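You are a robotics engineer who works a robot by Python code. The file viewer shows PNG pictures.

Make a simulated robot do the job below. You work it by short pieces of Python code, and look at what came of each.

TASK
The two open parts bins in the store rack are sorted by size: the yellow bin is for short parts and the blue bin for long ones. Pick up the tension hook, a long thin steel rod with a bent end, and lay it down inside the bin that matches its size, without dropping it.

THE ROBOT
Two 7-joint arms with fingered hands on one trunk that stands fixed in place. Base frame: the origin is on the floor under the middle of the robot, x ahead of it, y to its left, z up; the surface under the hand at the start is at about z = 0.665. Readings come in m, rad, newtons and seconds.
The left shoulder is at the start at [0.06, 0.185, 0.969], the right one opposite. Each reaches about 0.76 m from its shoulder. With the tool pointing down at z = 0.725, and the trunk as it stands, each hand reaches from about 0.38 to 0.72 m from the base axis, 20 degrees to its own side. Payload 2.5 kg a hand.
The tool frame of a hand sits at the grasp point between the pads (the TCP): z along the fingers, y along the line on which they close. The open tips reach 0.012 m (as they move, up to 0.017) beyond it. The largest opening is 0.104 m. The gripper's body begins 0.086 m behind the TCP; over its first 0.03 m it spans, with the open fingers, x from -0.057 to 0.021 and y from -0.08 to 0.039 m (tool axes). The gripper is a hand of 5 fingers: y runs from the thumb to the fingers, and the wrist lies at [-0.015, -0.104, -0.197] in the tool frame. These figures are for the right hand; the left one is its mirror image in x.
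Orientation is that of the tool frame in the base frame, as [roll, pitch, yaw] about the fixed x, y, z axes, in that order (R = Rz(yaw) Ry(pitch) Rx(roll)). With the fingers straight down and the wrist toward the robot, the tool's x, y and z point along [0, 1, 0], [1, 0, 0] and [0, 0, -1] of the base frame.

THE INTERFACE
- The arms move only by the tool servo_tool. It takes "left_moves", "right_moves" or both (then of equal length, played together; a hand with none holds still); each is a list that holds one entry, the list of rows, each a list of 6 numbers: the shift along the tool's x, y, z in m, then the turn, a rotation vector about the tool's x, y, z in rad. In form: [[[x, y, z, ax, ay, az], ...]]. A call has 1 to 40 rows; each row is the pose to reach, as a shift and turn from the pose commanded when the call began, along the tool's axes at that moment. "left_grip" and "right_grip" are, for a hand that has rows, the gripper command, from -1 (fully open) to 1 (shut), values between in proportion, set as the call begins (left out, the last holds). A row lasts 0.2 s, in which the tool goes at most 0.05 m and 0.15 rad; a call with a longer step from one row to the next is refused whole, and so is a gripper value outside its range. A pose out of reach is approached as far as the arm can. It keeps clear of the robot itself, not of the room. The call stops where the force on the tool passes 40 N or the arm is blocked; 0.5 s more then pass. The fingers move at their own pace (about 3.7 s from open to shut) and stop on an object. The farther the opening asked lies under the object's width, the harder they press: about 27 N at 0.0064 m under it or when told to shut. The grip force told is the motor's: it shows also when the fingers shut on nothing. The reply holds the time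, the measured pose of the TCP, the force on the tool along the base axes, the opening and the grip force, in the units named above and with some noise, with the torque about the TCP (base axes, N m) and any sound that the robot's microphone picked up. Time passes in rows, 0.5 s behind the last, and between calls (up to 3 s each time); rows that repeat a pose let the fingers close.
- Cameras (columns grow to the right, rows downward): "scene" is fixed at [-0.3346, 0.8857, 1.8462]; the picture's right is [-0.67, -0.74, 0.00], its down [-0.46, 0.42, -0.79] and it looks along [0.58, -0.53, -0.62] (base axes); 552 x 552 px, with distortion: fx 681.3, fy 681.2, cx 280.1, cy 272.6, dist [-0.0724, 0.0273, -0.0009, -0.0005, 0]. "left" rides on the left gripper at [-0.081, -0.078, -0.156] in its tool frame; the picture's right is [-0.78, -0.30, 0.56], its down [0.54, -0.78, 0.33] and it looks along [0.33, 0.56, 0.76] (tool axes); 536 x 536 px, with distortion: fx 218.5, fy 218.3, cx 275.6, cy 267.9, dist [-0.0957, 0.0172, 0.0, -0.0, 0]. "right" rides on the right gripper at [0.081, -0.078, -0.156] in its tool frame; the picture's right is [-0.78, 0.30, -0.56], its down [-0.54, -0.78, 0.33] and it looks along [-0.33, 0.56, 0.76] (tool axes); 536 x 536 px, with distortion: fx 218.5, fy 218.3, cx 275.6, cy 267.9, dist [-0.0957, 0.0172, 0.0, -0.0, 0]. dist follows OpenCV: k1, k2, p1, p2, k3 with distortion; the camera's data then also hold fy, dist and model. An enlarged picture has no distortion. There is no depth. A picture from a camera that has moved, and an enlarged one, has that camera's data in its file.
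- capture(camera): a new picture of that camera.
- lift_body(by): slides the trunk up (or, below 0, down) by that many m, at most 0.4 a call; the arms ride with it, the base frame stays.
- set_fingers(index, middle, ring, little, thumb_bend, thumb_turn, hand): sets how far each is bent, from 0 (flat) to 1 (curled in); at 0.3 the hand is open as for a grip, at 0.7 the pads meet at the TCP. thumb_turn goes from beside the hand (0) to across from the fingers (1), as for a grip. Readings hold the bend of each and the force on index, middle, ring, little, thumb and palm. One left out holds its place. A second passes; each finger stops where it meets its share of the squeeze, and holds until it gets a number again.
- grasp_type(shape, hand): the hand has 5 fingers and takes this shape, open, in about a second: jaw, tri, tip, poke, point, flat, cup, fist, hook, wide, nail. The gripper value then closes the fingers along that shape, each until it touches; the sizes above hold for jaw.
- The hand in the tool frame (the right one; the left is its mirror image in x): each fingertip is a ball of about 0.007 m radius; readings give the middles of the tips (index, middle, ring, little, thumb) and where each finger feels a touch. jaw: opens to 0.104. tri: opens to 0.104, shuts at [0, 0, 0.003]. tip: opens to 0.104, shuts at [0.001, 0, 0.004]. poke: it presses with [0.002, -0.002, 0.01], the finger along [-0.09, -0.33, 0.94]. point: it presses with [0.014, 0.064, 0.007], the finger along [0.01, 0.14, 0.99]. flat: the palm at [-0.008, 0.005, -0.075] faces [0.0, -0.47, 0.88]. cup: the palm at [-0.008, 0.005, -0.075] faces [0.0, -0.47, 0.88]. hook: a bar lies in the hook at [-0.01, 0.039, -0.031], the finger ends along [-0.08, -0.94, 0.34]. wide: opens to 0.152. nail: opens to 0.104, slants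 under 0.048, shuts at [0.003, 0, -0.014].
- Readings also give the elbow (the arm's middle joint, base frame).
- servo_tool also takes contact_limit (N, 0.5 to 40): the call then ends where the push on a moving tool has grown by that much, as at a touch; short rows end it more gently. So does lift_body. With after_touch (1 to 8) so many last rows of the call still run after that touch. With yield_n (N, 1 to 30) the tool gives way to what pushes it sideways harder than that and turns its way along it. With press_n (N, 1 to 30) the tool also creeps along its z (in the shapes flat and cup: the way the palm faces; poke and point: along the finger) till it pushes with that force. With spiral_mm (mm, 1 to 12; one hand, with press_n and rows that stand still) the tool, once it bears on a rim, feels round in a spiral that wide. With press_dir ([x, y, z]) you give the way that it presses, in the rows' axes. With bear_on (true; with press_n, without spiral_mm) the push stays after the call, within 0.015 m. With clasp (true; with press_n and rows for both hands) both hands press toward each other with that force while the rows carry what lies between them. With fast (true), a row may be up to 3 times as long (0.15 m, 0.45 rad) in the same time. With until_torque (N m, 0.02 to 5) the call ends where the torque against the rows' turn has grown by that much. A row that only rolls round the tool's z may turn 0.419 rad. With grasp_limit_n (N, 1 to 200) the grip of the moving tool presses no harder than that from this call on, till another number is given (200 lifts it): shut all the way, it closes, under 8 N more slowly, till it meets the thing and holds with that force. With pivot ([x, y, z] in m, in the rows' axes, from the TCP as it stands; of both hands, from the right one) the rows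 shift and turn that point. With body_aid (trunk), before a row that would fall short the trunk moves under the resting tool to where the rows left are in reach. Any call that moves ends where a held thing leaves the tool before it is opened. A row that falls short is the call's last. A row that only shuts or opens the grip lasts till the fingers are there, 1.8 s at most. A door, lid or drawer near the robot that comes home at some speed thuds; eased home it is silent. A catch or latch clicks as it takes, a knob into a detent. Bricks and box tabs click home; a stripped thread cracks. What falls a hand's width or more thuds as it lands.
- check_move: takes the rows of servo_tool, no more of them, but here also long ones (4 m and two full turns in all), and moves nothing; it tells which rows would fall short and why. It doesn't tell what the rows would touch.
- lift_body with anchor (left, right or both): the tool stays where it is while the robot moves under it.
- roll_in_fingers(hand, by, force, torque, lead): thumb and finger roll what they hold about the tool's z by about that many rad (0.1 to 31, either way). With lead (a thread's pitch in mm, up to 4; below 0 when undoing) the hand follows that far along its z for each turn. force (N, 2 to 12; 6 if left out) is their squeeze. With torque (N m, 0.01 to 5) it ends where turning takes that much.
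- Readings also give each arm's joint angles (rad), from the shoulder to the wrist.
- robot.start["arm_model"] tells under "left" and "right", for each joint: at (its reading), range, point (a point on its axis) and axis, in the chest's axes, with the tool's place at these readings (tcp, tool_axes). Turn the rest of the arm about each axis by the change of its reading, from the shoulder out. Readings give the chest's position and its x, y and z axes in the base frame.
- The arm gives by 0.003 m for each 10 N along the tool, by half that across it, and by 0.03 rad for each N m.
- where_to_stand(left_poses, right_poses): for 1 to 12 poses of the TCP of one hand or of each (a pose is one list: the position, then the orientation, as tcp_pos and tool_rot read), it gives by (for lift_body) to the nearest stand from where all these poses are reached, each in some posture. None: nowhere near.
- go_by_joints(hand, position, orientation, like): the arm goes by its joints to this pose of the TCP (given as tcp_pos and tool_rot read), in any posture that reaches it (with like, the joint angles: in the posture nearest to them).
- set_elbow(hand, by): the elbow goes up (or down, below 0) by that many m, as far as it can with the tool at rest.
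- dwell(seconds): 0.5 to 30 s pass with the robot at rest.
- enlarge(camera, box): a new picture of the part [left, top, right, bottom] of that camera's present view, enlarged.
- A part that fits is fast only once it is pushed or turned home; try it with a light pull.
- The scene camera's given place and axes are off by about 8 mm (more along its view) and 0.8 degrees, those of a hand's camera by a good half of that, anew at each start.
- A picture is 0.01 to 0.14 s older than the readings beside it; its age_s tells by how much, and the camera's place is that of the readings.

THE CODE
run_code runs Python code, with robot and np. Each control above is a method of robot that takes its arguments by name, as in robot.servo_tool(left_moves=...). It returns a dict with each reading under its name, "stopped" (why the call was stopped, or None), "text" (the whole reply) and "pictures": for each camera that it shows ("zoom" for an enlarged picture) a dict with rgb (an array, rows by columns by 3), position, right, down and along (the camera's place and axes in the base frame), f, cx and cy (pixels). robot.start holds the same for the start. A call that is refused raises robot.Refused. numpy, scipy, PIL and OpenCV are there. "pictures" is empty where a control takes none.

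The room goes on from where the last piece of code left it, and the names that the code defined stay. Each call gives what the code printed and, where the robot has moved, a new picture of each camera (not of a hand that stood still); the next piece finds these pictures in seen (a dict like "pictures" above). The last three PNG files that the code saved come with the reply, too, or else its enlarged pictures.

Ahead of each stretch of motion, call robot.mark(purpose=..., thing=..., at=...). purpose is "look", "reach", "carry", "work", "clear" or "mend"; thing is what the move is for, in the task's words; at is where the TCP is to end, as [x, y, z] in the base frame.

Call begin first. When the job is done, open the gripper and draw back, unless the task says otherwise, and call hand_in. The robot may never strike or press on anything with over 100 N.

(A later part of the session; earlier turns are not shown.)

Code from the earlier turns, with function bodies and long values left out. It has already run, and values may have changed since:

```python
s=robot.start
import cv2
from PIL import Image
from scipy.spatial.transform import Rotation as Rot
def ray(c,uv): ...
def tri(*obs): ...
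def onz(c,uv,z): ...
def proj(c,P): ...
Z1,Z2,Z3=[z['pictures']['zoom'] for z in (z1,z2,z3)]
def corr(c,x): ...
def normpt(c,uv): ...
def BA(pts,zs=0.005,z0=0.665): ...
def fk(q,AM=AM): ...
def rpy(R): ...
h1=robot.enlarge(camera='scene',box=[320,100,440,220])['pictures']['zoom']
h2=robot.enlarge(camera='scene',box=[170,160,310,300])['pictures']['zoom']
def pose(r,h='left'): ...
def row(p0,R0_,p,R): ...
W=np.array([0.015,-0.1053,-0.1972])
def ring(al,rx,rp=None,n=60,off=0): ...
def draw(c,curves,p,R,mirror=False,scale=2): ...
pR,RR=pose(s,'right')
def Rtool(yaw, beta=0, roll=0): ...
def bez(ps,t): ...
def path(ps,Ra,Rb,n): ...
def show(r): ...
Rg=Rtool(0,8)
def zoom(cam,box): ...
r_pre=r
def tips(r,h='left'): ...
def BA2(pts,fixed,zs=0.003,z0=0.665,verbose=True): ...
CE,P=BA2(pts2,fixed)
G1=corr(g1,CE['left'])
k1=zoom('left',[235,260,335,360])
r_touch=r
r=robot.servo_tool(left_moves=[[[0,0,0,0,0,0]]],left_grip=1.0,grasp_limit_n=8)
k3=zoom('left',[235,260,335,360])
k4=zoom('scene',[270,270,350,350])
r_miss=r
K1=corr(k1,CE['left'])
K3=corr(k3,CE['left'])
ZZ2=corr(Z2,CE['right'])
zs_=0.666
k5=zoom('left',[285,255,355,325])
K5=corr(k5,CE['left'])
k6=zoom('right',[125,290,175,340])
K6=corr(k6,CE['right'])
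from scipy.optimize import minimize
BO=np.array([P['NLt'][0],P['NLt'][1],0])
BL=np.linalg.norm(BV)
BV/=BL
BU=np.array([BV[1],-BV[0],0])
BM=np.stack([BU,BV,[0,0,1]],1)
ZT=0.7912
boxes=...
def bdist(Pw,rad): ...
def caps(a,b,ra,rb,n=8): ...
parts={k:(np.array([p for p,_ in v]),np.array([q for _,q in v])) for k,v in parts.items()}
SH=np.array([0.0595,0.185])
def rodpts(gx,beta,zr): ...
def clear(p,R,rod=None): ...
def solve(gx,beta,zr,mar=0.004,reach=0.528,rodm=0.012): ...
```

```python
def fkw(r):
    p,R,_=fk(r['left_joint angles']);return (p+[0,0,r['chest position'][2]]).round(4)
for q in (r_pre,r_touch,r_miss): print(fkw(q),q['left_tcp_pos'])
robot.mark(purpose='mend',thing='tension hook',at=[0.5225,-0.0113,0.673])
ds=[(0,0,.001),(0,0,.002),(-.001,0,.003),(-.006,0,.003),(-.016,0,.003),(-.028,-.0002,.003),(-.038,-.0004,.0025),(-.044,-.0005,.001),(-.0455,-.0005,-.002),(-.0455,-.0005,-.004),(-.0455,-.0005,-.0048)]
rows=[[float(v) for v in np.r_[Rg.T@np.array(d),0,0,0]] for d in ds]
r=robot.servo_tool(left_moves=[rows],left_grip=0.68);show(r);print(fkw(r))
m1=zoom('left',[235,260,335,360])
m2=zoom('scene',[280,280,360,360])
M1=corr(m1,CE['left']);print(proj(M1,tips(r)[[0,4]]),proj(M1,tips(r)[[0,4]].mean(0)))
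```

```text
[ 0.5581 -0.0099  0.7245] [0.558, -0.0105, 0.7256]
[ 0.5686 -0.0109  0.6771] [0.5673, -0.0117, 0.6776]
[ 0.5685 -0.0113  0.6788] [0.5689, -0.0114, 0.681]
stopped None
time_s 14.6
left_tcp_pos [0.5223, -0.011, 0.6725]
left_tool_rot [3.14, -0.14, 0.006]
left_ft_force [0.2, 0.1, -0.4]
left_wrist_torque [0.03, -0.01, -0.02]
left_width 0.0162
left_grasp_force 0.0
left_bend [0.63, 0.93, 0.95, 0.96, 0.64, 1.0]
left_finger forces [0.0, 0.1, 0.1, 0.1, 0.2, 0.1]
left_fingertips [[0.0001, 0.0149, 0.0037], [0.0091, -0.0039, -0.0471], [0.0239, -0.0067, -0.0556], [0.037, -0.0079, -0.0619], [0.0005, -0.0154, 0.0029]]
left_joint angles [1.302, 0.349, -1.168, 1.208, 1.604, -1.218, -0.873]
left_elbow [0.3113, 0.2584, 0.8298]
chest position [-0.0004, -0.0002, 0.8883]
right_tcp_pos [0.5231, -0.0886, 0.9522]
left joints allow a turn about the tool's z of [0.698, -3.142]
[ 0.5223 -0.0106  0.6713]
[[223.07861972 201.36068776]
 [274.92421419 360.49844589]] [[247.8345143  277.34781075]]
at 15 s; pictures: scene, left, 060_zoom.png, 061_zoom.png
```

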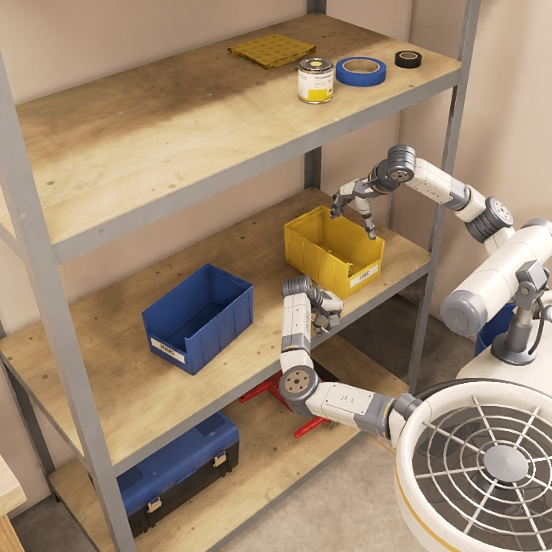

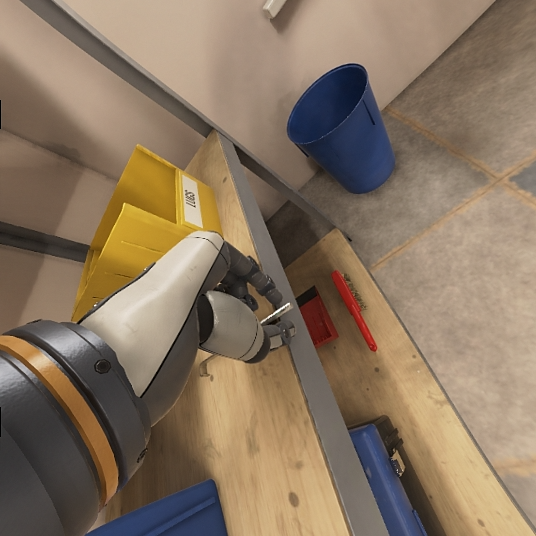

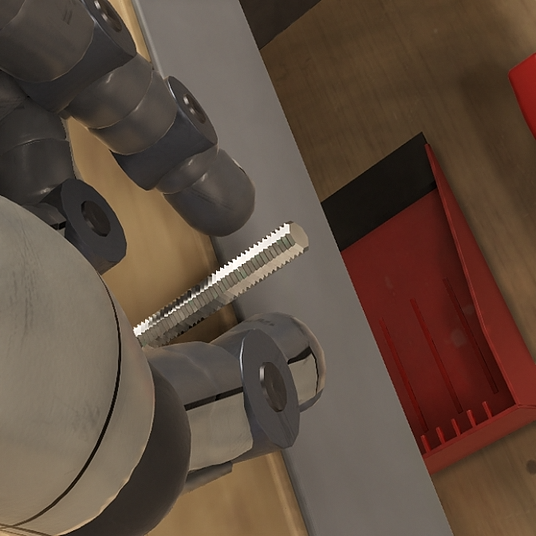

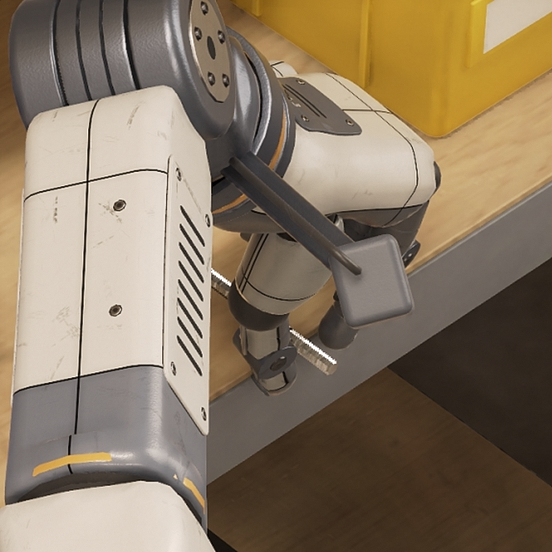

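```python
robot.mark(purpose='reach',thing='tension hook',at=[0.5225,-0.0113,0.6725])
r=robot.servo_tool(left_moves=[[[0,0,0,0,0,0]]],left_grip=1.0,grasp_limit_n=16);show(r);print(fkw(r))
m3=zoom('left',[185,260,335,410])
m4=zoom('scene',[280,280,360,360])
```

```text
stopped None
time_s 16.1
left_tcp_pos [0.5222, -0.0111, 0.6726]
left_tool_rot [3.14, -0.14, 0.006]
left_ft_force [-0.4, 1.7, 1.2]
left_wrist_torque [-0.03, 0.0, 0.01]
left_width 0.0015
left_grasp_force 7.0
left_bend [0.69, 0.97, 0.99, 1.0, 0.69, 1.0]
left_finger forces [6.9, 0.0, 0.0, 0.1, 7.0, 0.0]
left_fingertips [[-0.002, 0.0069, 0.0038], [0.0091, -0.0051, -0.053], [0.0256, -0.0066, -0.0607], [0.0357, -0.0072, -0.0661], [-0.0009, -0.0091, 0.0026]]
left_joint angles [1.302, 0.349, -1.168, 1.208, 1.604, -1.218, -0.873]
left_elbow [0.3113, 0.2584, 0.8298]
chest position [-0.0005, -0.0002, 0.8883]
right_tcp_pos [0.5231, -0.0886, 0.9522]
left_mean force [-0.26, -0.01, 0.0]
left_touch [[-0.0006, 0.0028, 0.0042], None, None, None, [-0.0005, -0.0035, 0.0032]]
right_mean force [-0.13, 0.11, -0.17]
left joints allow a turn about the tool's z of [0.698, -3.142]
[ 0.5223 -0.0106  0.6713]
at 16 s; pictures: scene, left, 064_zoom.png, 065_zoom.png
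```

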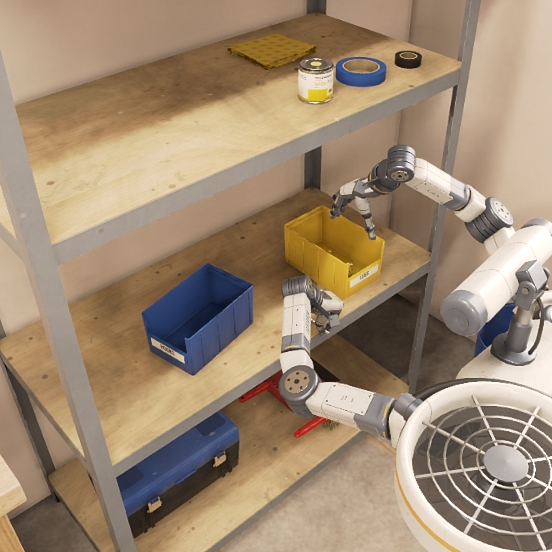

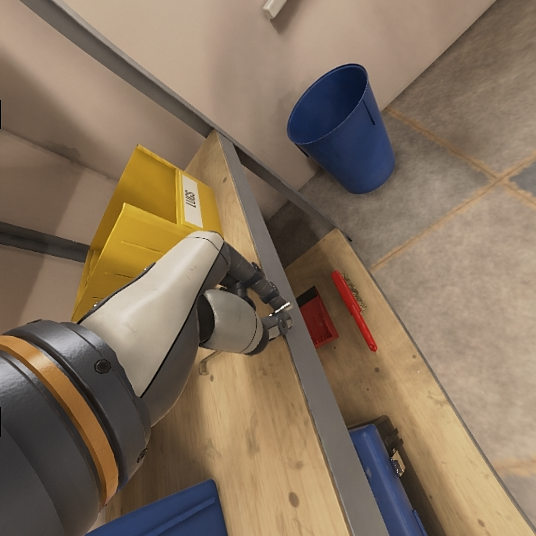

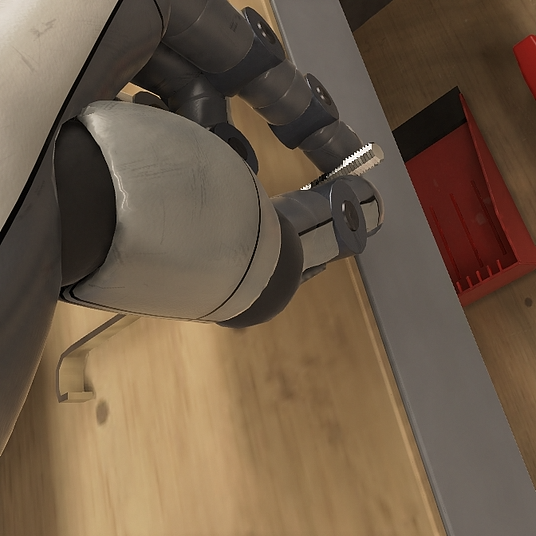

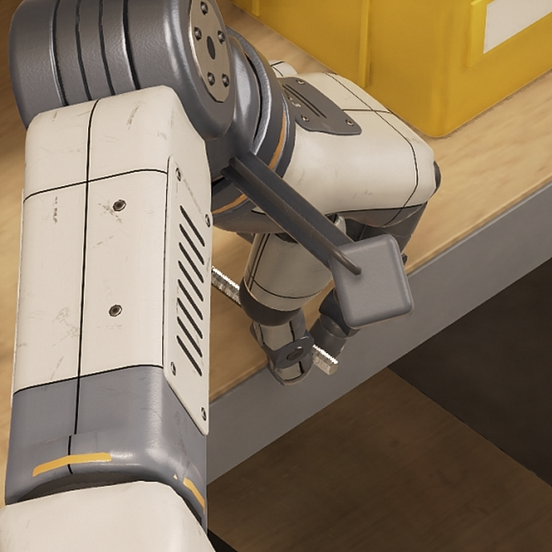

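```python
robot.mark(purpose='carry',thing='tension hook',at=[0.72,0.19,0.69])
ds=[(0,0,z) for z in (.002,.006,.012,.018,.023,.025)]
rows=[[float(v) for v in np.r_[Rg.T@np.array(d),0,0,0]] for d in ds]
r=robot.servo_tool(left_moves=[rows]);show(r);print(fkw(r))
m5=zoom('left',[185,260,335,410])
m6=zoom('scene',[260,260,360,360])
```

```text
stopped None
time_s 17.7
left_tcp_pos [0.5225, -0.0111, 0.6976]
left_tool_rot [3.14, -0.138, 0.004]
left_ft_force [0.2, 0.7, -0.9]
left_wrist_torque [0.01, 0.01, 0.0]
left_width 0.0015
left_grasp_force 7.5
left_bend [0.69, 1.0, 1.0, 1.0, 0.69, 1.0]
left_finger forces [6.8, 0.1, 0.1, 0.0, 6.7, 0.0]
left_fingertips [[-0.002, 0.0069, 0.0038], [0.0088, -0.0021, -0.0588], [0.0255, -0.0049, -0.0648], [0.0368, -0.0065, -0.0713], [-0.0003, -0.01, 0.0031]]
left_joint angles [1.347, 0.342, -1.147, 1.208, 1.618, -1.264, -0.846]
left_elbow [0.315, 0.2595, 0.8414]
chest position [-0.0005, -0.0002, 0.8884]
right_tcp_pos [0.5231, -0.0886, 0.9523]
left_touch [[-0.0002, 0.0018, 0.0037], None, None, None, [-0.0005, -0.0034, 0.0043]]
left joints allow a turn about the tool's z of [0.698, -3.142]
[ 0.5222 -0.0118  0.6968]
at 18 s; pictures: scene, left, 068_zoom.png, 069_zoom.png
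```

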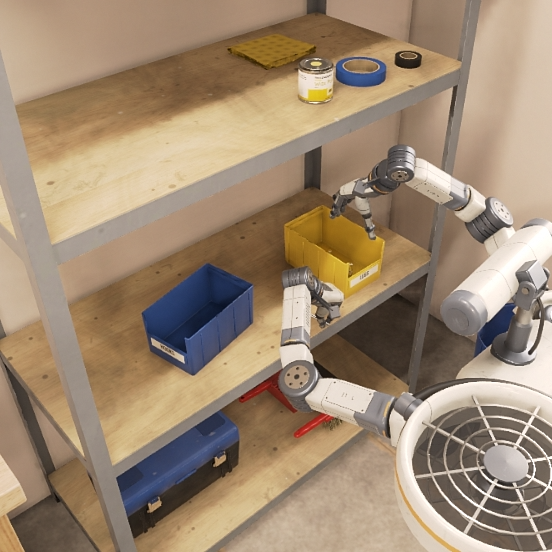

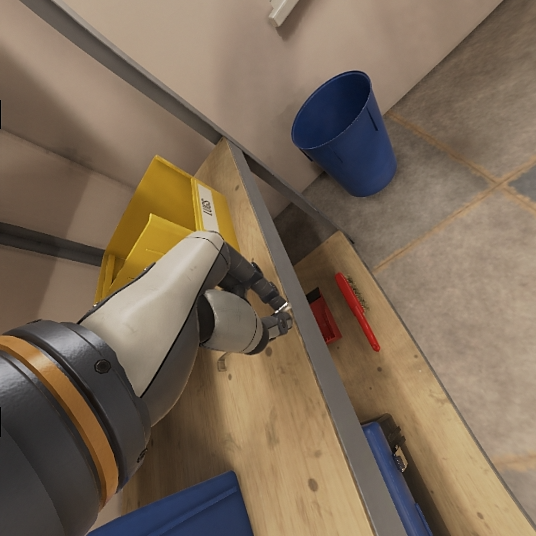

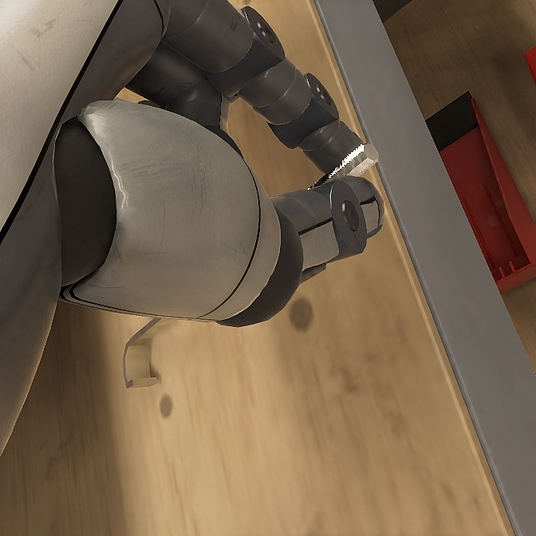

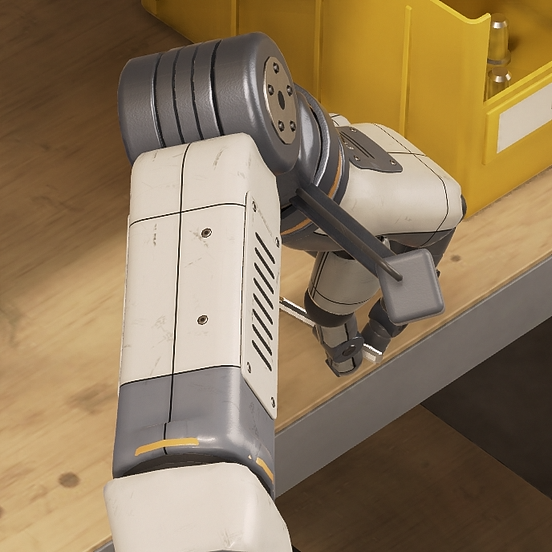

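```python
r_l1=r
def onx(c,uv,x):
    o,d=ray(c,uv);return (o+d*(x-o[0])/d[0]).round(4)
H1=corr(h1,CE['scene']);H2=corr(h2,CE['scene']);S_L=corr(s['pictures']['left'],CE['left'])
def plane(c,a,b):
    o,d1=ray(c,a);_,d2=ray(c,b);n=np.cross(d1,d2);n/=np.linalg.norm(n);return n,n@o
def inter(p1,p2,y):
    return np.linalg.solve(np.array([p1[0],p2[0],[0,1,0]]),[p1[1],p2[1],y]).round(4)
pa=plane(H2,(0,213),(470,0));pb=plane(S_L,(66,318),(362,0))
print('beam bottom',inter(pa,pb,0.1),inter(pa,pb,0.3))
pa=plane(H2,(0,130),(305,0));pb=plane(S_L,(17,318),(248,0))
print('beam top',inter(pa,pb,0.1),inter(pa,pb,0.3))
print(onx(H1,(0,213),0.531),onx(H1,(470,0),0.531),onx(H2,(0,213),0.531))
def onsphere(c,uv,ctr,L):
    o,d=ray(c,uv);b=d@(ctr-o);disc=b*b-((ctr-o)@(ctr-o)-L*L);return o+d*(b+np.sqrt(disc))
M5=corr(m5,CE['left']);M3=corr(m3,CE['left'])
a=onz(M3,(57,366),0.676);c0=np.array([0.5225,-0.011,0.669]);L=np.linalg.norm(a-c0);print(a,L,onsphere(M5,(125,350),c0+[0,0,0.025],L))
```

```text
beam bottom [0.5225 0.1    1.1948] [0.5254 0.3    1.1923]
beam top [0.5241 0.1    1.2315] [0.5261 0.3    1.2312]
[0.531  0.0174 1.1889] [ 0.531  -0.3048  1.1894] [0.531  0.3779 1.188 ]
[ 0.6541 -0.0114  0.676 ] 0.13178664575745153 [ 0.65293651 -0.01449993  0.6755125 ]
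at 18 s; pictures: none, as the robot has not moved
```

```python
cp=np.array([0.5225,-0.0112,0.6973]);cR=Rg
R1=Rtool(6,24)
pp=path([cp,[0.531,-0.011,0.755],[0.585,-0.011,0.775],[0.605,-0.002,0.83]],cR,R1,14)
rows=[row(cp,cR,p,R) for p,R in pp]
c=robot.check_move(left_moves=[rows]);print(c['text'][:200])
if c['text'].startswith('every row'):
    r=robot.servo_tool(left_moves=[rows]);show(r);cp,cR=pp[-1]
    n1=zoom('left',[225,240,375,390])
    n2=zoom('scene',[240,200,380,340])
```

```text
every row is in reach
left fingertips at the last pose, as now bent (base frame): [[0.606, -0.009, 0.826], [0.589, -0.002, 0.888], [0.601, 0.002, 0.9], [0.609, 0.004, 0.911], [0.605, 0.007, 0.828]]
stopped None
time_s 20.8
left_tcp_pos [0.6048, -0.0031, 0.8318]
left_tool_rot [-3.14, -0.424, 0.101]
left_ft_force [0.4, 0.2, 0.3]
left_wrist_torque [-0.02, 0.02, 0.0]
left_width 0.0015
left_grasp_force 7.5
left_bend [0.68, 1.0, 1.0, 1.0, 0.69, 1.0]
left_finger forces [6.8, 0.0, 0.0, 0.0, 6.6, 0.0]
left_fingertips [[-0.0013, 0.0075, 0.0036], [0.0088, -0.0021, -0.0588], [0.0255, -0.0042, -0.0648], [0.0368, -0.0065, -0.0713], [-0.0008, -0.0072, 0.0026]]
left_joint angles [1.639, 0.218, -1.101, 0.916, 1.536, -1.269, -0.939]
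left_elbow [0.3265, 0.2243, 0.9153]
chest position [-0.0002, -0.0002, 0.8891]
right_tcp_pos [0.5231, -0.0886, 0.9523]
left_touch [[-0.0008, 0.0027, 0.0045], None, None, None, [-0.0016, -0.0027, 0.0031]]
left joints allow a turn about the tool's z of [0.349, -1.92]
at 21 s; pictures: scene, left, 073_zoom.png, 074_zoom.png
```

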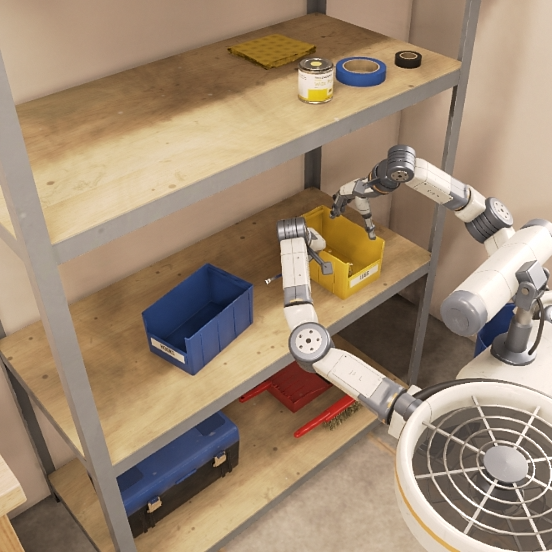

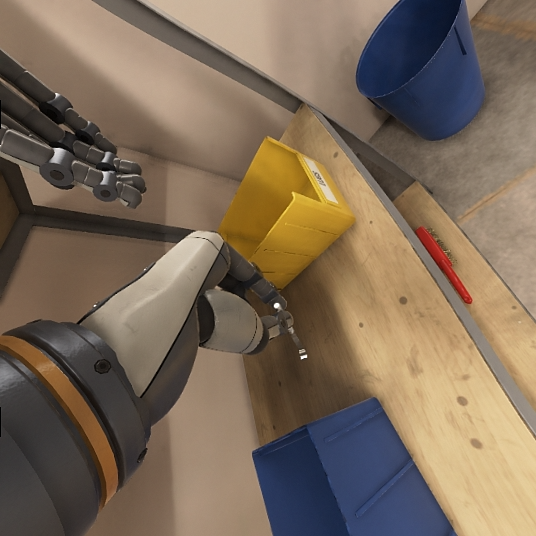

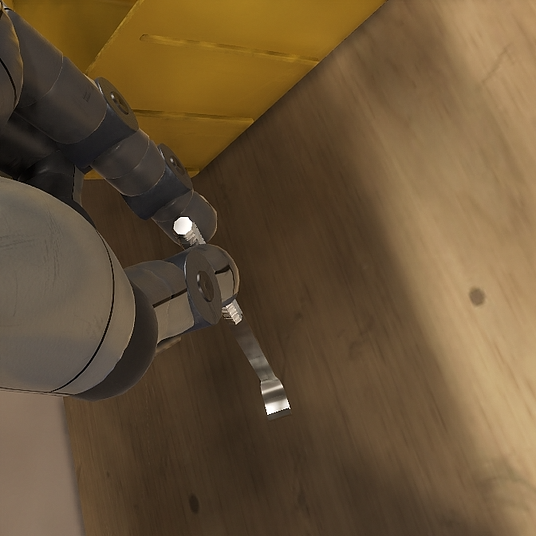

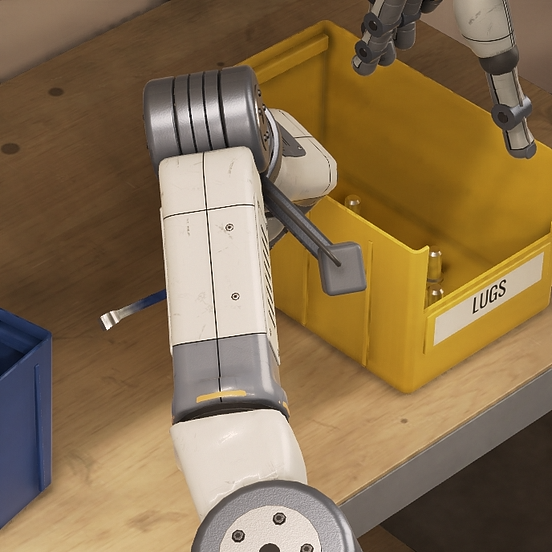

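```python
r_l2=r
N1=corr(n1,CE['left']);N2=corr(n2,CE['scene'])
F,e=tri((N1,(277,407)),(N2,(106,321)));print(F,e)
p_,R_=pose(r)
print(R_.T@(F-p_),np.linalg.norm(R_.T@(F-p_)-[-.001,0,0.0035]))
F2,e=tri((N1,(270,382)),(N2,(117,315)));print(F2,e,R_.T@(F2-p_))
pc=p_+R_@[-.001,0,0.0035]
d=(F2-pc)/np.linalg.norm(F2-pc);print(d,np.degrees(np.arcsin(-d[2])))
print(proj(N1,[pc-d*t for t in (0,0.008,0.01,0.012,0.014)]))
n3=zoom('right',[120,120,270,270])
n4=zoom('left',[255,285,335,365])
```

```text
[0.6944 0.0277 0.7447] [0.0006, 0.0006]
[ 0.04824654 -0.02142191  0.11737369] 0.12590209392840362
[0.6944 0.0183 0.7445] [0.0007, 0.0007] [ 0.0473004  -0.01207015  0.11715116]
[ 0.71789681  0.17199883 -0.67456695] 42.42053042960273
[[198.34510242 242.2066008 ]
 [191.4073104  228.34278809]
 [189.60163778 224.73450653]
 [187.76605977 221.06646494]
 [185.89982724 217.33716631]]
at 21 s; pictures: 076_zoom.png, 077_zoom.png
```

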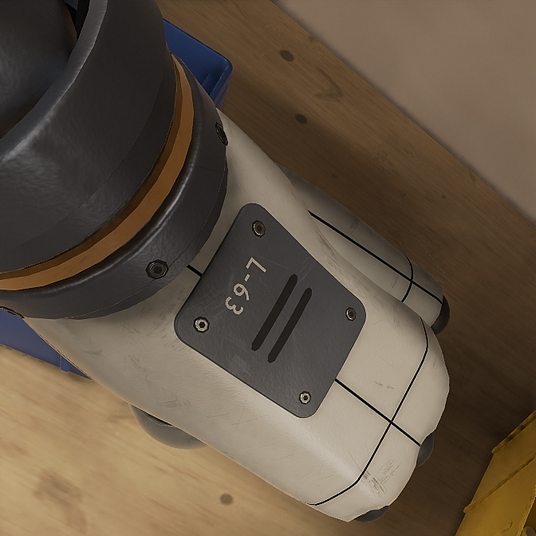

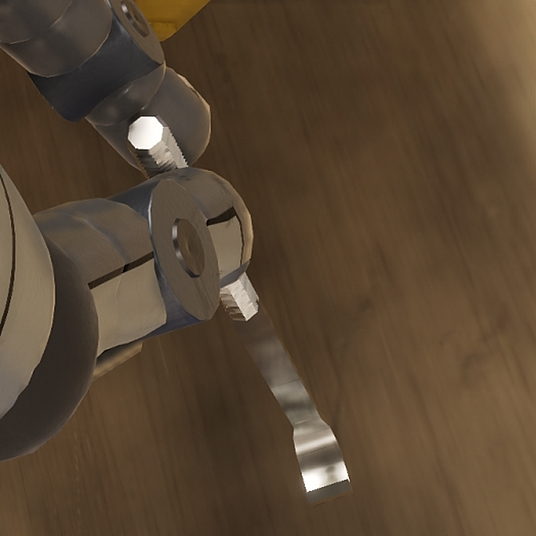

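```python
pR2,RR2=pose(r,'right') if 'right_tool_rot' in r else (np.array([0.523,-0.0886,0.9523]),RR)
rp=[(parts[k][0],parts[k][1]) for k in ('flange','palm','cam','wrist')]
ex=caps([-.006,0.028,-0.07],[-.008,0.062,-0.03],.013,.012)+caps([-.008,0.062,-0.03],[-.006,0.059,0.003],.012,.009)+caps([0,-.02,-.075],[0,-.06,0.002],.017,.01)+caps([-.085,-.085,-.166],[-.02,-.075,-.155],.012,.012)
rp.append((np.array([a for a,_ in ex]),np.array([b for _,b in ex])))
RP=(np.vstack([a for a,_ in rp])*[-1,1,1])@RR2.T+pR2;RPr=np.concatenate([b for _,b in rp])
LP=np.vstack([a for a,_ in parts.values()]);LPr=np.concatenate([b for _,b in parts.values()])
from scipy.spatial.distance import cdist
def rodt(ang,yy=-0.013):
    d=np.array([np.cos(np.radians(ang)),yy/0.132,np.sin(np.radians(ang))]);o=np.array([-.001,0,0.0035])
    return np.array([o+d*t for t in np.linspace(-0.014,0.132,30)]+[o+d*0.132+[0,-0.015,0]])
def B(u,v,z): return BO+BM@[u,v,z]
def report(pp,shz=0.889,ang=68):
    last=(cp,cR)
    for p,R in pp:
        Lw=LP@R.T+p;w=p+R@W
        dr=(cdist(Lw,RP)-LPr[:,None]-RPr[None]).min()
        c=clear(p,R);rd=[bdist(rodt(a)@R.T+p,0.005).min() for a in (ang,ang+20)]
        print(p.round(3),'step %.3f %.3f'%(np.linalg.norm(p-last[0]),Rot.from_matrix(last[1].T@R).magnitude()),'reach %.3f'%np.linalg.norm(w-[*SH,shz]),'top %.3f'%(Lw[:,2]+LPr).max(),'right %.3f'%dr,'hand-bin %.3f'%min(c.values()),'rod-bin %.3f %.3f'%tuple(rd),((rodt(ang)[-2]@R.T+p-BO)@BM).round(3))
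        last=(p,R)
def path6(cs,n):
    ts=(1-np.cos(np.pi*np.arange(1,n+1)/n))/2
    return [(q[:3],Rtool(*q[3:])) for q in (bez(cs,t) for t in ts)]
cs=[[*cp,6,24,0],[0.60,0.02,0.935,6,27,2],[0.63,0.11,0.96,15,26,18],[0.70,0.19,0.94,95,24,24],[*B(0.072,-0.13,0.82),102,16,13]]
pp=path6(cs,26);report(pp)
rows=[row(cp,cR,p,R) for p,R in pp]
print(robot.check_move(left_moves=[rows])['text'][:400])
```

```text
[ 0.605 -0.002  0.832] step 0.002 0.001 reach 0.494 top 1.066 right 0.047 hand-bin 0.095 rod-bin 0.058 0.056 [ 0.017 -0.312  0.736]
[ 0.605 -0.001  0.836] step 0.005 0.003 reach 0.494 top 1.070 right 0.046 hand-bin 0.096 rod-bin 0.057 0.055 [ 0.017 -0.311  0.741]
[0.605 0.001 0.843] step 0.007 0.005 reach 0.494 top 1.076 right 0.044 hand-bin 0.098 rod-bin 0.056 0.054 [ 0.017 -0.309  0.748]
[0.605 0.004 0.853] step 0.010 0.008 reach 0.495 top 1.085 right 0.044 hand-bin 0.101 rod-bin 0.053 0.051 [ 0.018 -0.307  0.758]
[0.605 0.009 0.864] step 0.012 0.013 reach 0.496 top 1.094 right 0.044 hand-bin 0.104 rod-bin 0.049 0.048 [ 0.02  -0.303  0.769]
[0.606 0.015 0.875] step 0.013 0.020 reach 0.496 top 1.104 right 0.048 hand-bin 0.108 rod-bin 0.043 0.043 [ 0.022 -0.297  0.782]
[0.608 0.023 0.888] step 0.015 0.030 reach 0.497 top 1.114 right 0.055 hand-bin 0.112 rod-bin 0.036 0.036 [ 0.026 -0.29   0.794]
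[0.61  0.033 0.9  ] step 0.016 0.043 reach 0.497 top 1.123 right 0.063 hand-bin 0.116 rod-bin 0.028 0.027 [ 0.031 -0.279  0.806]
[0.615 0.045 0.91 ] step 0.017 0.060 reach 0.496 top 1.130 right 0.074 hand-bin 0.120 rod-bin 0.024 0.016 [ 0.037 -0.266  0.817]
[0.62  0.059 0.919] step 0.017 0.080 reach 0.494 top 1.134 right 0.088 hand-bin 0.124 rod-bin 0.028 0.005 [ 0.045 -0.249  0.826]
[0.627 0.074 0.926] step 0.018 0.100 reach 0.491 top 1.137 right 0.098 hand-bin 0.127 rod-bin 0.035 0.006 [ 0.054 -0.23   0.833]
[0.635 0.09  0.93 ] step 0.019 0.121 reach 0.486 top 1.137 right 0.096 hand-bin 0.128 rod-bin 0.043 0.013 [ 0.063 -0.208  0.837]
[0.644 0.107 0.932] step 0.019 0.139 reach 0.481 top 1.134 right 0.094 hand-bin 0.127 rod-bin 0.057 0.022 [ 0.072 -0.184  0.838]
[0.653 0.123 0.93 ] step 0.019 0.151 reach 0.478 top 1.129 right 0.092 hand-bin 0.123 rod-bin 0.070 0.037 [ 0.08  -0.159  0.836]
[0.663 0.139 0.926] step 0.019 0.158 reach 0.476 top 1.122 right 0.093 hand-bin 0.118 rod-bin 0.062 0.049 [ 0.086 -0.135  0.831]
[0.673 0.154 0.919] step 0.019 0.156 reach 0.478 top 1.113 right 0.100 hand-bin 0.111 rod-bin 0.055 0.055 [ 0.089 -0.112  0.823]
[0.682 0.167 0.909] step 0.019 0.147 reach 0.484 top 1.103 right 0.112 hand-bin 0.102 rod-bin 0.049 0.056 [ 0.091 -0.093  0.812]
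[0.69  0.178 0.898] step 0.018 0.131 reach 0.492 top 1.093 right 0.104 hand-bin 0.092 rod-bin 0.045 0.051 [ 0.091 -0.078  0.799]
[0.697 0.188 0.885] step 0.017 0.111 reach 0.501 top 1.082 right 0.099 hand-bin 0.082 rod-bin 0.046 0.048 [ 0.09  -0.067  0.785]
[0.703 0.195 0.871] step 0.016 0.088 reach 0.510 top 1.071 right 0.098 hand-bin 0.073 rod-bin 0.047 0.047 [ 0.088 -0.059  0.769]
[0.708 0.201 0.858] step 0.015 0.066 reach 0.518 top 1.061 right 0.101 hand-bin 0.065 rod-bin 0.048 0.046 [ 0.087 -0.054  0.754]
[0.711 0.205 0.846] step 0.013 0.046 reach 0.524 top 1.052 right 0.106 hand-bin 0.058 rod-bin 0.043 0.046 [ 0.085 -0.051  0.741]
[0.713 0.208 0.835] step 0.011 0.031 reach 0.528 top 1.044 right 0.111 hand-bin 0.054 rod-bin 0.042 0.046 [ 0.084 -0.05   0.729]
[0.714 0.209 0.827] step 0.008 0.020 reach 0.530 top 1.038 right 0.115 hand-bin 0.051 rod-bin 0.042 0.047 [ 0.084 -0.049  0.72 ]
[0.715 0.21  0.822] step 0.005 0.011 reach 0.531 top 1.034 right 0.118 hand-bin 0.049 rod-bin 0.042 0.047 [ 0.083 -0.049  0.714]
[0.715 0.211 0.82 ] step 0.002 0.004 reach 0.532 top 1.033 right 0.118 hand-bin 0.048 rod-bin 0.042 0.047 [ 0.083 -0.049  0.712]
every row is in reach
left fingertips at the last pose, as now bent (base frame): [[0.724, 0.212, 0.819], [0.702, 0.2, 0.878], [0.695, 0.212, 0.888], [0.689, 0.221, 0.896], [0.709, 0.209, 0.816]]
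at 21 s; pictures: scene
```

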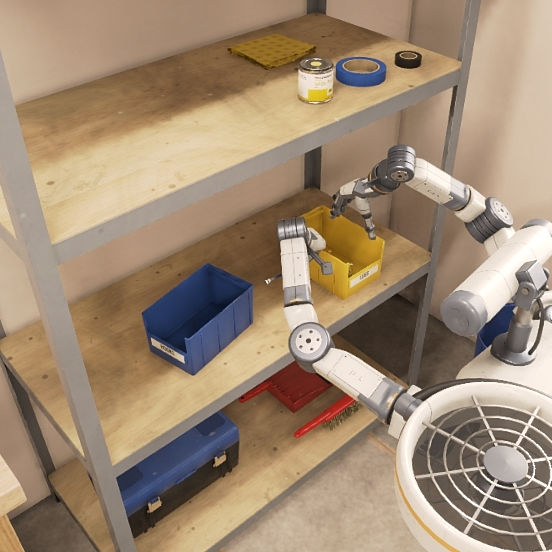

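```python
q_pre=[*B(0.066,-0.125,0.812),102,16,15]
cs=[[*cp,6,24,0],[0.598,0.015,0.955,6,28,3],[0.63,0.105,0.965,18,27,18],[0.695,0.19,0.94,92,24,24],q_pre]
pp=path6(cs,28)
rows=[row(cp,cR,p,R) for p,R in pp]
ok=min(bdist(rodt(88)@R.T+p,0.005).min() for p,R in pp),min((cdist(LP@R.T+p,RP)-LPr[:,None]-RPr[None]).min() for p,R in pp),max(((LP@R.T+p)[:,2]+LPr).max() for p,R in pp)
c=robot.check_move(left_moves=[rows]);print(ok,c['text'][:100])
if c['text'].startswith('every row') and ok[0]>0.01 and ok[1]>0.03 and ok[2]<1.16:
    robot.mark(purpose='carry',thing='tension hook',at=[round(float(v),3) for v in B(0.075,-0.152,0.686)])
    r=robot.servo_tool(left_moves=[rows]);show(r);cp,cR=pp[-1]
    o1=zoom('left',[190,210,420,440])
    o2=zoom('scene',[130,225,290,385])
    o3=zoom('right',[0,30,200,230])
```

```text
(np.float64(0.013440544267142283), np.float64(0.04135533021095459), np.float64(1.1436582991988973)) every row is in reach
left fingertips at the last pose, as now bent (base frame): [[0.717, 0.216, 0.
stopped None
time_s 26.9
left_tcp_pos [0.7079, 0.2136, 0.811]
left_tool_rot [2.863, -0.271, 1.857]
left_ft_force [0.5, 0.9, 0.3]
left_wrist_torque [-0.01, -0.01, 0.01]
left_width 0.0015
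left_grasp_force 7.5
left_bend [0.68, 1.0, 1.0, 1.0, 0.69, 1.0]
left_finger forces [6.7, 0.0, 0.0, 0.0, 6.6, 0.1]
left_fingertips [[-0.0013, 0.0075, 0.0036], [0.0088, -0.0021, -0.0588], [0.0255, -0.0042, -0.0648], [0.0368, -0.0065, -0.0713], [-0.0008, -0.0072, 0.0026]]
left_joint angles [1.66, 0.222, -1.335, 0.634, 0.665, -1.19, 0.621]
left_elbow [0.3271, 0.2262, 0.9164]
chest position [-0.0002, -0.0002, 0.8891]
right_tcp_pos [0.5231, -0.0886, 0.9522]
left_touch [[-0.0006, 0.0024, 0.0039], None, None, None, [-0.0012, -0.0033, 0.0026]]
left joints allow a turn about the tool's z of [0.524, -0.349]
at 27 s; pictures: scene, left, 082_zoom.png, 083_zoom.png, 084_zoom.png
```

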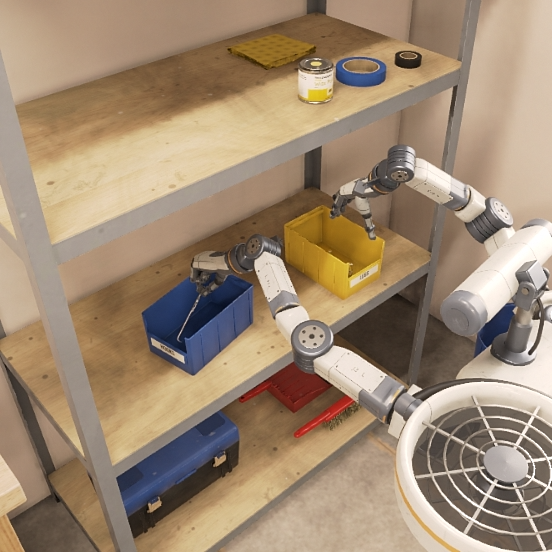

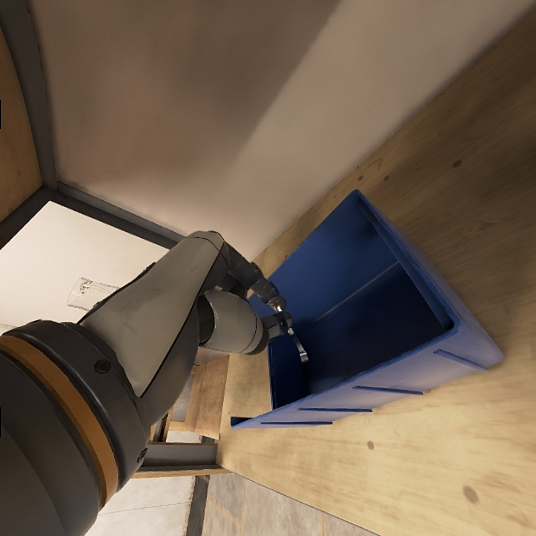

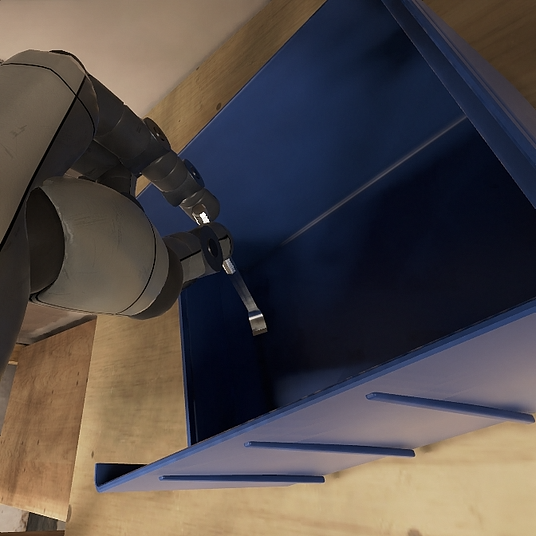

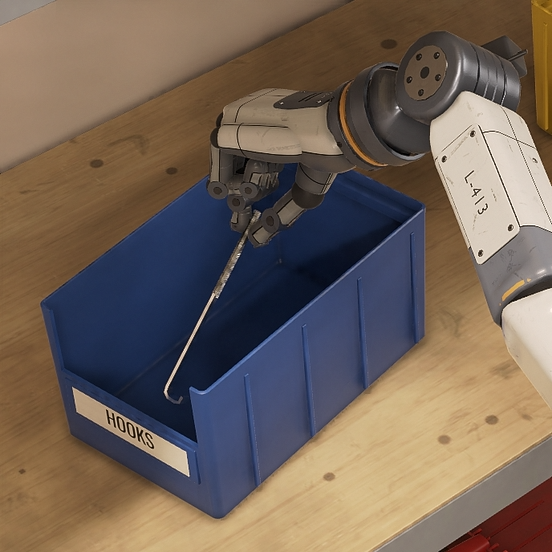

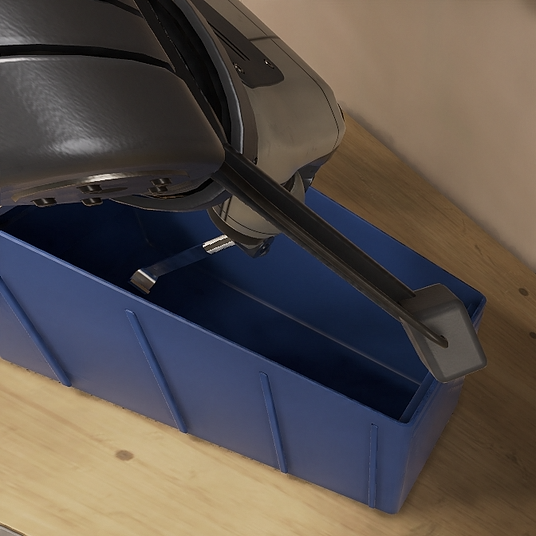

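```python
r_pp=r
O1=corr(o1,CE['left']);O2=corr(o2,CE['scene']);O3=corr(o3,CE['right'])
def inb(p): return ((np.array(p)-BO)@BM).round(4)
for n,obs in [('bend',[(O1,(254,314)),(O2,(166,392)),(O3,(139,275))]),('tip',[(O1,(260,332)),(O2,(179,403))]),('thr',[(O1,(230,270)),(O2,(215,295)),(O3,(206,248))]),('r1',[(O1,(161,478)),(O2,(247,374))]),('r2',[(O1,(246,444)),(O2,(305,325)),(O3,(130,311))]),('r3',[(O1,(368,396)),(O2,(360,278)),(O3,(262,373))])]:
    F,e=tri(*obs);print(n,inb(F),e)
p_,R_=pose(r);print('tcp',inb(p_),inb(cp),inb(fkw(r)))
def seg(a,b,n=40): return np.linspace(B(*a),B(*b),n)
bc=[(seg((0,0,ZT),(0,-BL,ZT)),(255,0,0)),(seg((0.143,0,ZT),(0.143,-BL,ZT)),(255,0,0)),(seg((0,-BL,ZT),(0.143,-BL,ZT)),(255,0,0)),(seg((0.141,0,0.670),(0.141,-BL,0.670)),(0,255,0)),(seg((0,-0.002,0.670),(0.141,-0.002,0.670)),(0,255,0))]
Image.fromarray(draw(corr(seen['left'],CE['left']),bc,np.zeros(3),np.eye(3))).save('a.png')
o4=zoom('scene',[185,225,285,325]);O4=corr(o4,CE['scene'])
grid=[([[0.015,y,z] for y in np.arange(-0.1,-0.019,0.01)],col) for z,col in ((-0.09,(255,255,0)),(-0.10,(0,255,0)),(-0.11,(255,0,0)),(-0.12,(0,255,255)))]
Image.fromarray(draw(O4,grid+[(np.array(r['left_fingertips']),(255,0,255)),(ring(0.085,0.034),(255,255,255))],p_,R_)).save('b.png')
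Image.fromarray(draw(O3,bc,np.zeros(3),np.eye(3))).save('c.png')
```

```text
bend [ 0.08   -0.043   0.7102] [0.0004, 0.0013, 0.0016]
tip [ 0.0691 -0.0425  0.7078] [0.0002, 0.0002]
thr [ 0.0723 -0.0914  0.7703] [0.0008, 0.0003, 0.0009]
r1 [-0.0047 -0.0381  0.7805] [0.0005, 0.0005]
r2 [-0.0038 -0.0972  0.7804] [0.0012, 0.0012, 0.0015]
r3 [-0.0038 -0.155   0.7807] [0.0009, 0.001, 0.0013]
tcp [ 0.0652 -0.1255  0.811 ] [ 0.066 -0.125  0.812] [ 0.0653 -0.1245  0.8123]
at 27 s; pictures: a.png, b.png, c.png
```

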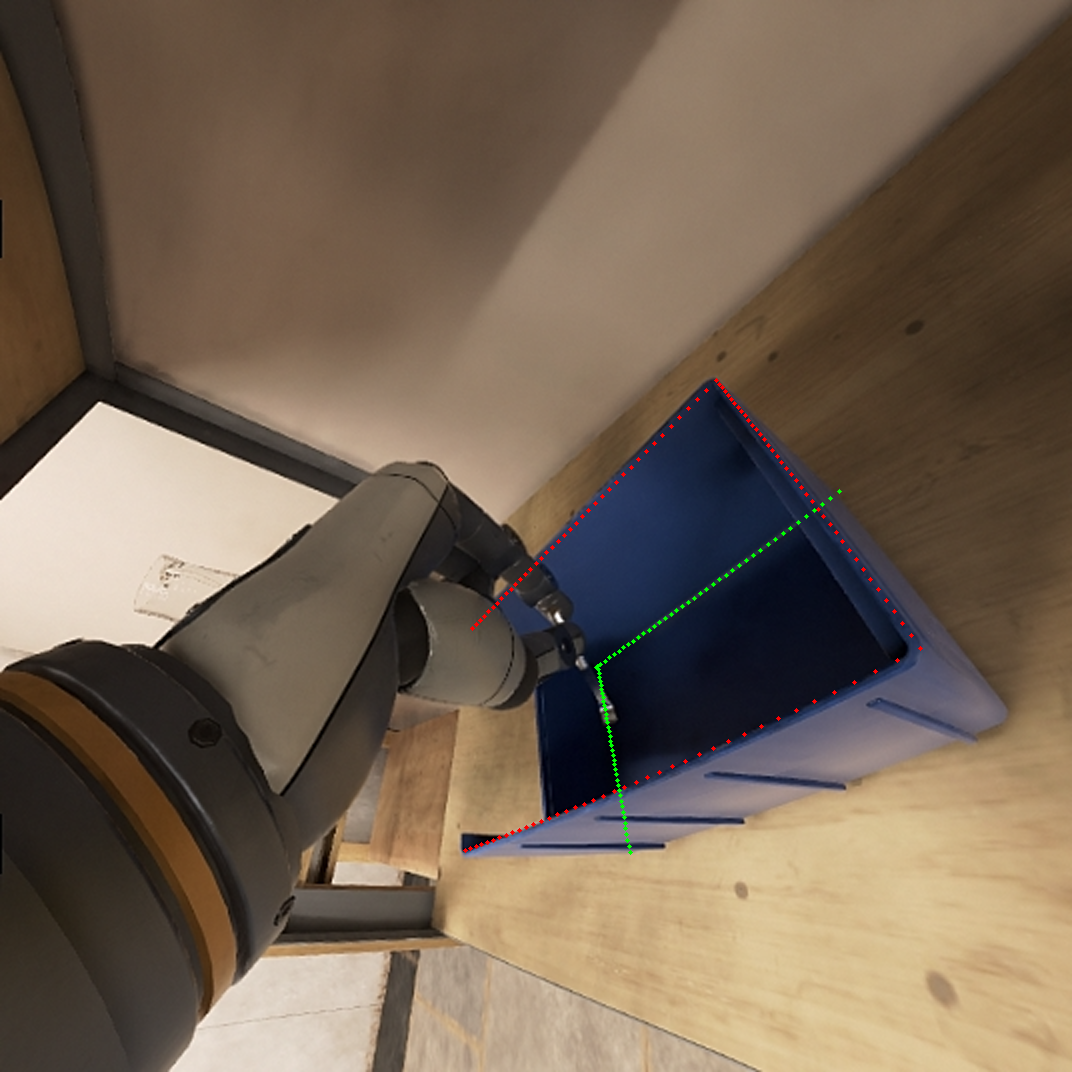

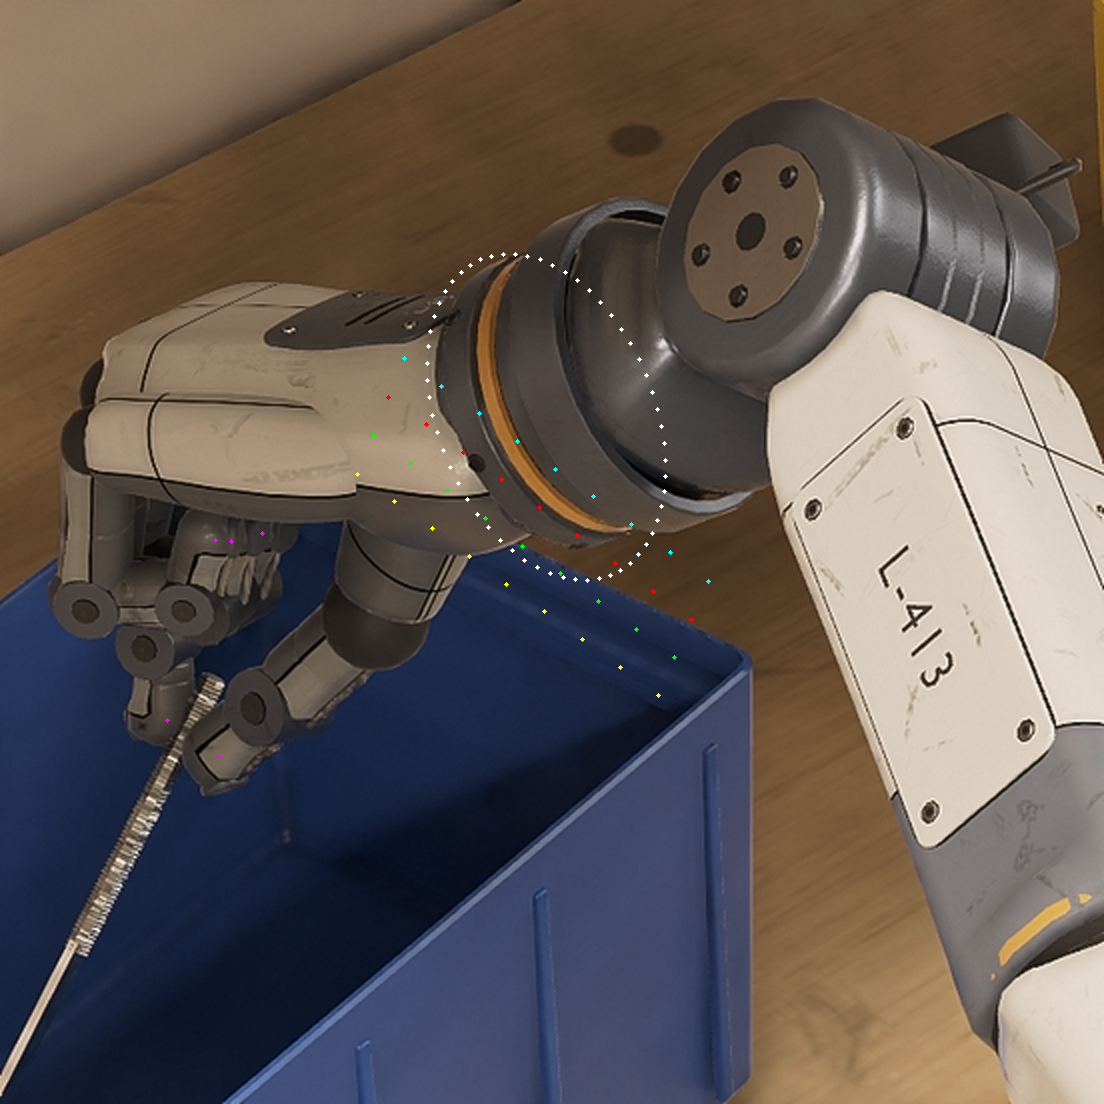

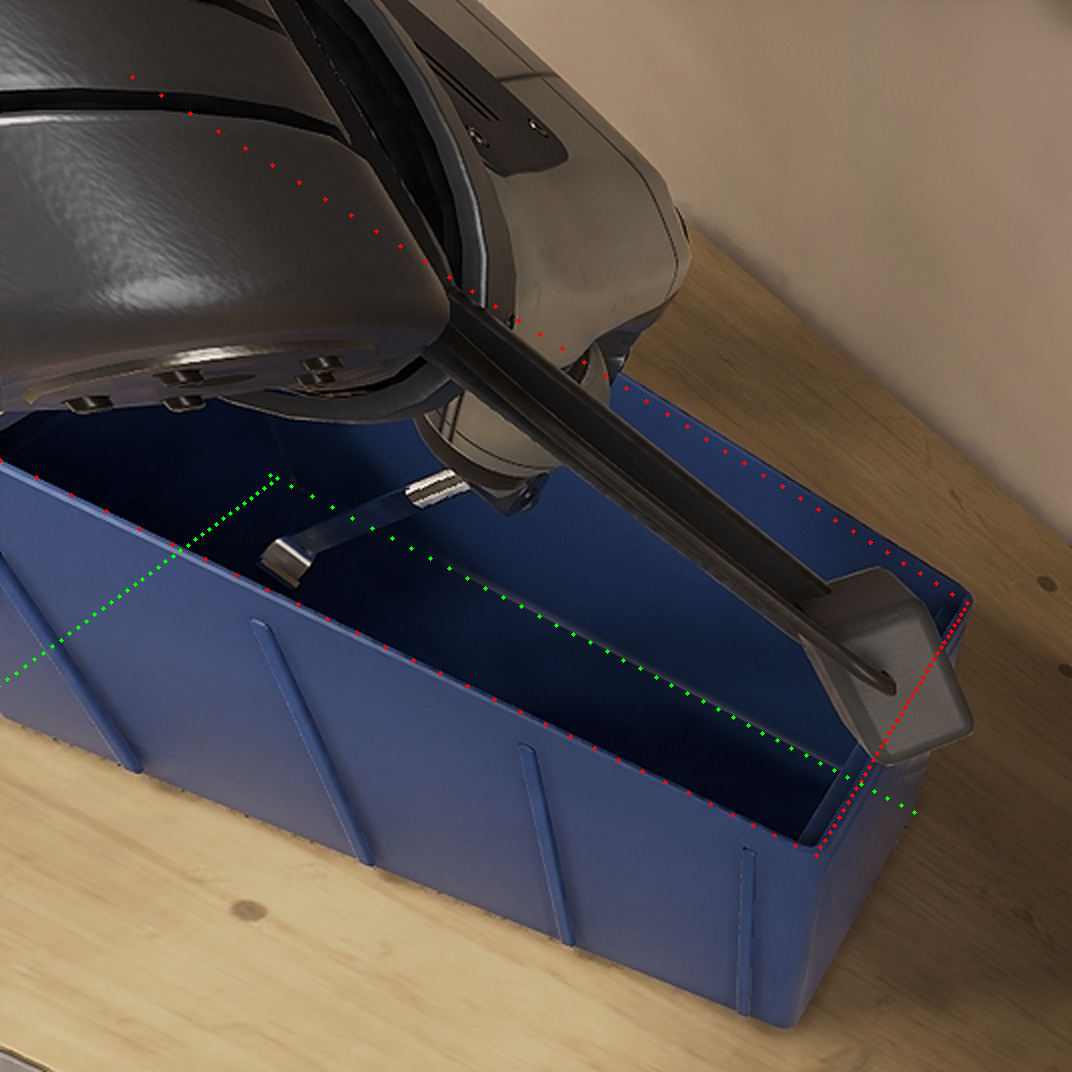

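```python
from scipy.interpolate import PchipInterpolator
kz=[0.680,0.705,0.73,0.755,0.777,0.812]
kq=[[0.0755,-0.152,102,0,9.6],[0.074,-0.153,102,1,9.8],[0.072,-0.153,102,5,11.0],[0.070,-0.143,102,11,13],[0.068,-0.125,102,15,14.4],[0.066,-0.125,102,16,15]]
ip=PchipInterpolator(kz,kq)
def atz(z):
    q=ip(z);return B(q[0],q[1],z),Rtool(*q[2:])
n=16
pp=[atz(0.812-(0.812-0.70)*(1-np.cos(np.pi*i/n))/2) for i in range(1,n+1)]
info=[(round(p[2],3),round(np.linalg.norm(p+R@W-[*SH,0.889]),4),round(min(clear(p,R).values()),4)) for p,R in pp+[atz(0.69),atz(0.683)]]
print(np.array(info))
rows=[row(cp,cR,p,R) for p,R in pp]
c=robot.check_move(left_moves=[rows]);print(c['text'][:100])
if c['text'].startswith('every row') and min(i[2] for i in info[:-2])>0.012 and max(i[1] for i in info)<0.53:
    r=robot.servo_tool(left_moves=[rows]);show(r);cp,cR=pp[-1]
    print(inb(r['left_tcp_pos']),inb(cp),inb(fkw(r)))
    o1=zoom('left',[150,230,400,480])
    o2=zoom('scene',[140,240,290,390])
    o3=zoom('right',[0,30,200,230])
```

```text
[[0.811  0.5171 0.0377]
 [0.808  0.5167 0.036 ]
 [0.803  0.5162 0.0334]
 [0.796  0.5158 0.0299]
 [0.787  0.5155 0.0258]
 [0.777  0.5154 0.0202]
 [0.767  0.5172 0.0167]
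 [0.756  0.5203 0.0167]
 [0.745  0.5222 0.0178]
 [0.735  0.5237 0.0191]
 [0.725  0.5244 0.0182]
 [0.716  0.5251 0.0122]
 [0.709  0.5257 0.0078]
 [0.704  0.5261 0.005 ]
 [0.701  0.5264 0.0036]
 [0.7    0.5265 0.0032]
 [0.69   0.5272 0.0018]
 [0.683  0.5278 0.0022]]
every row is in reach
left fingertips at the last pose, as now bent (base frame): [[0.731, 0.189, 0.
at 27 s; pictures: scene
```

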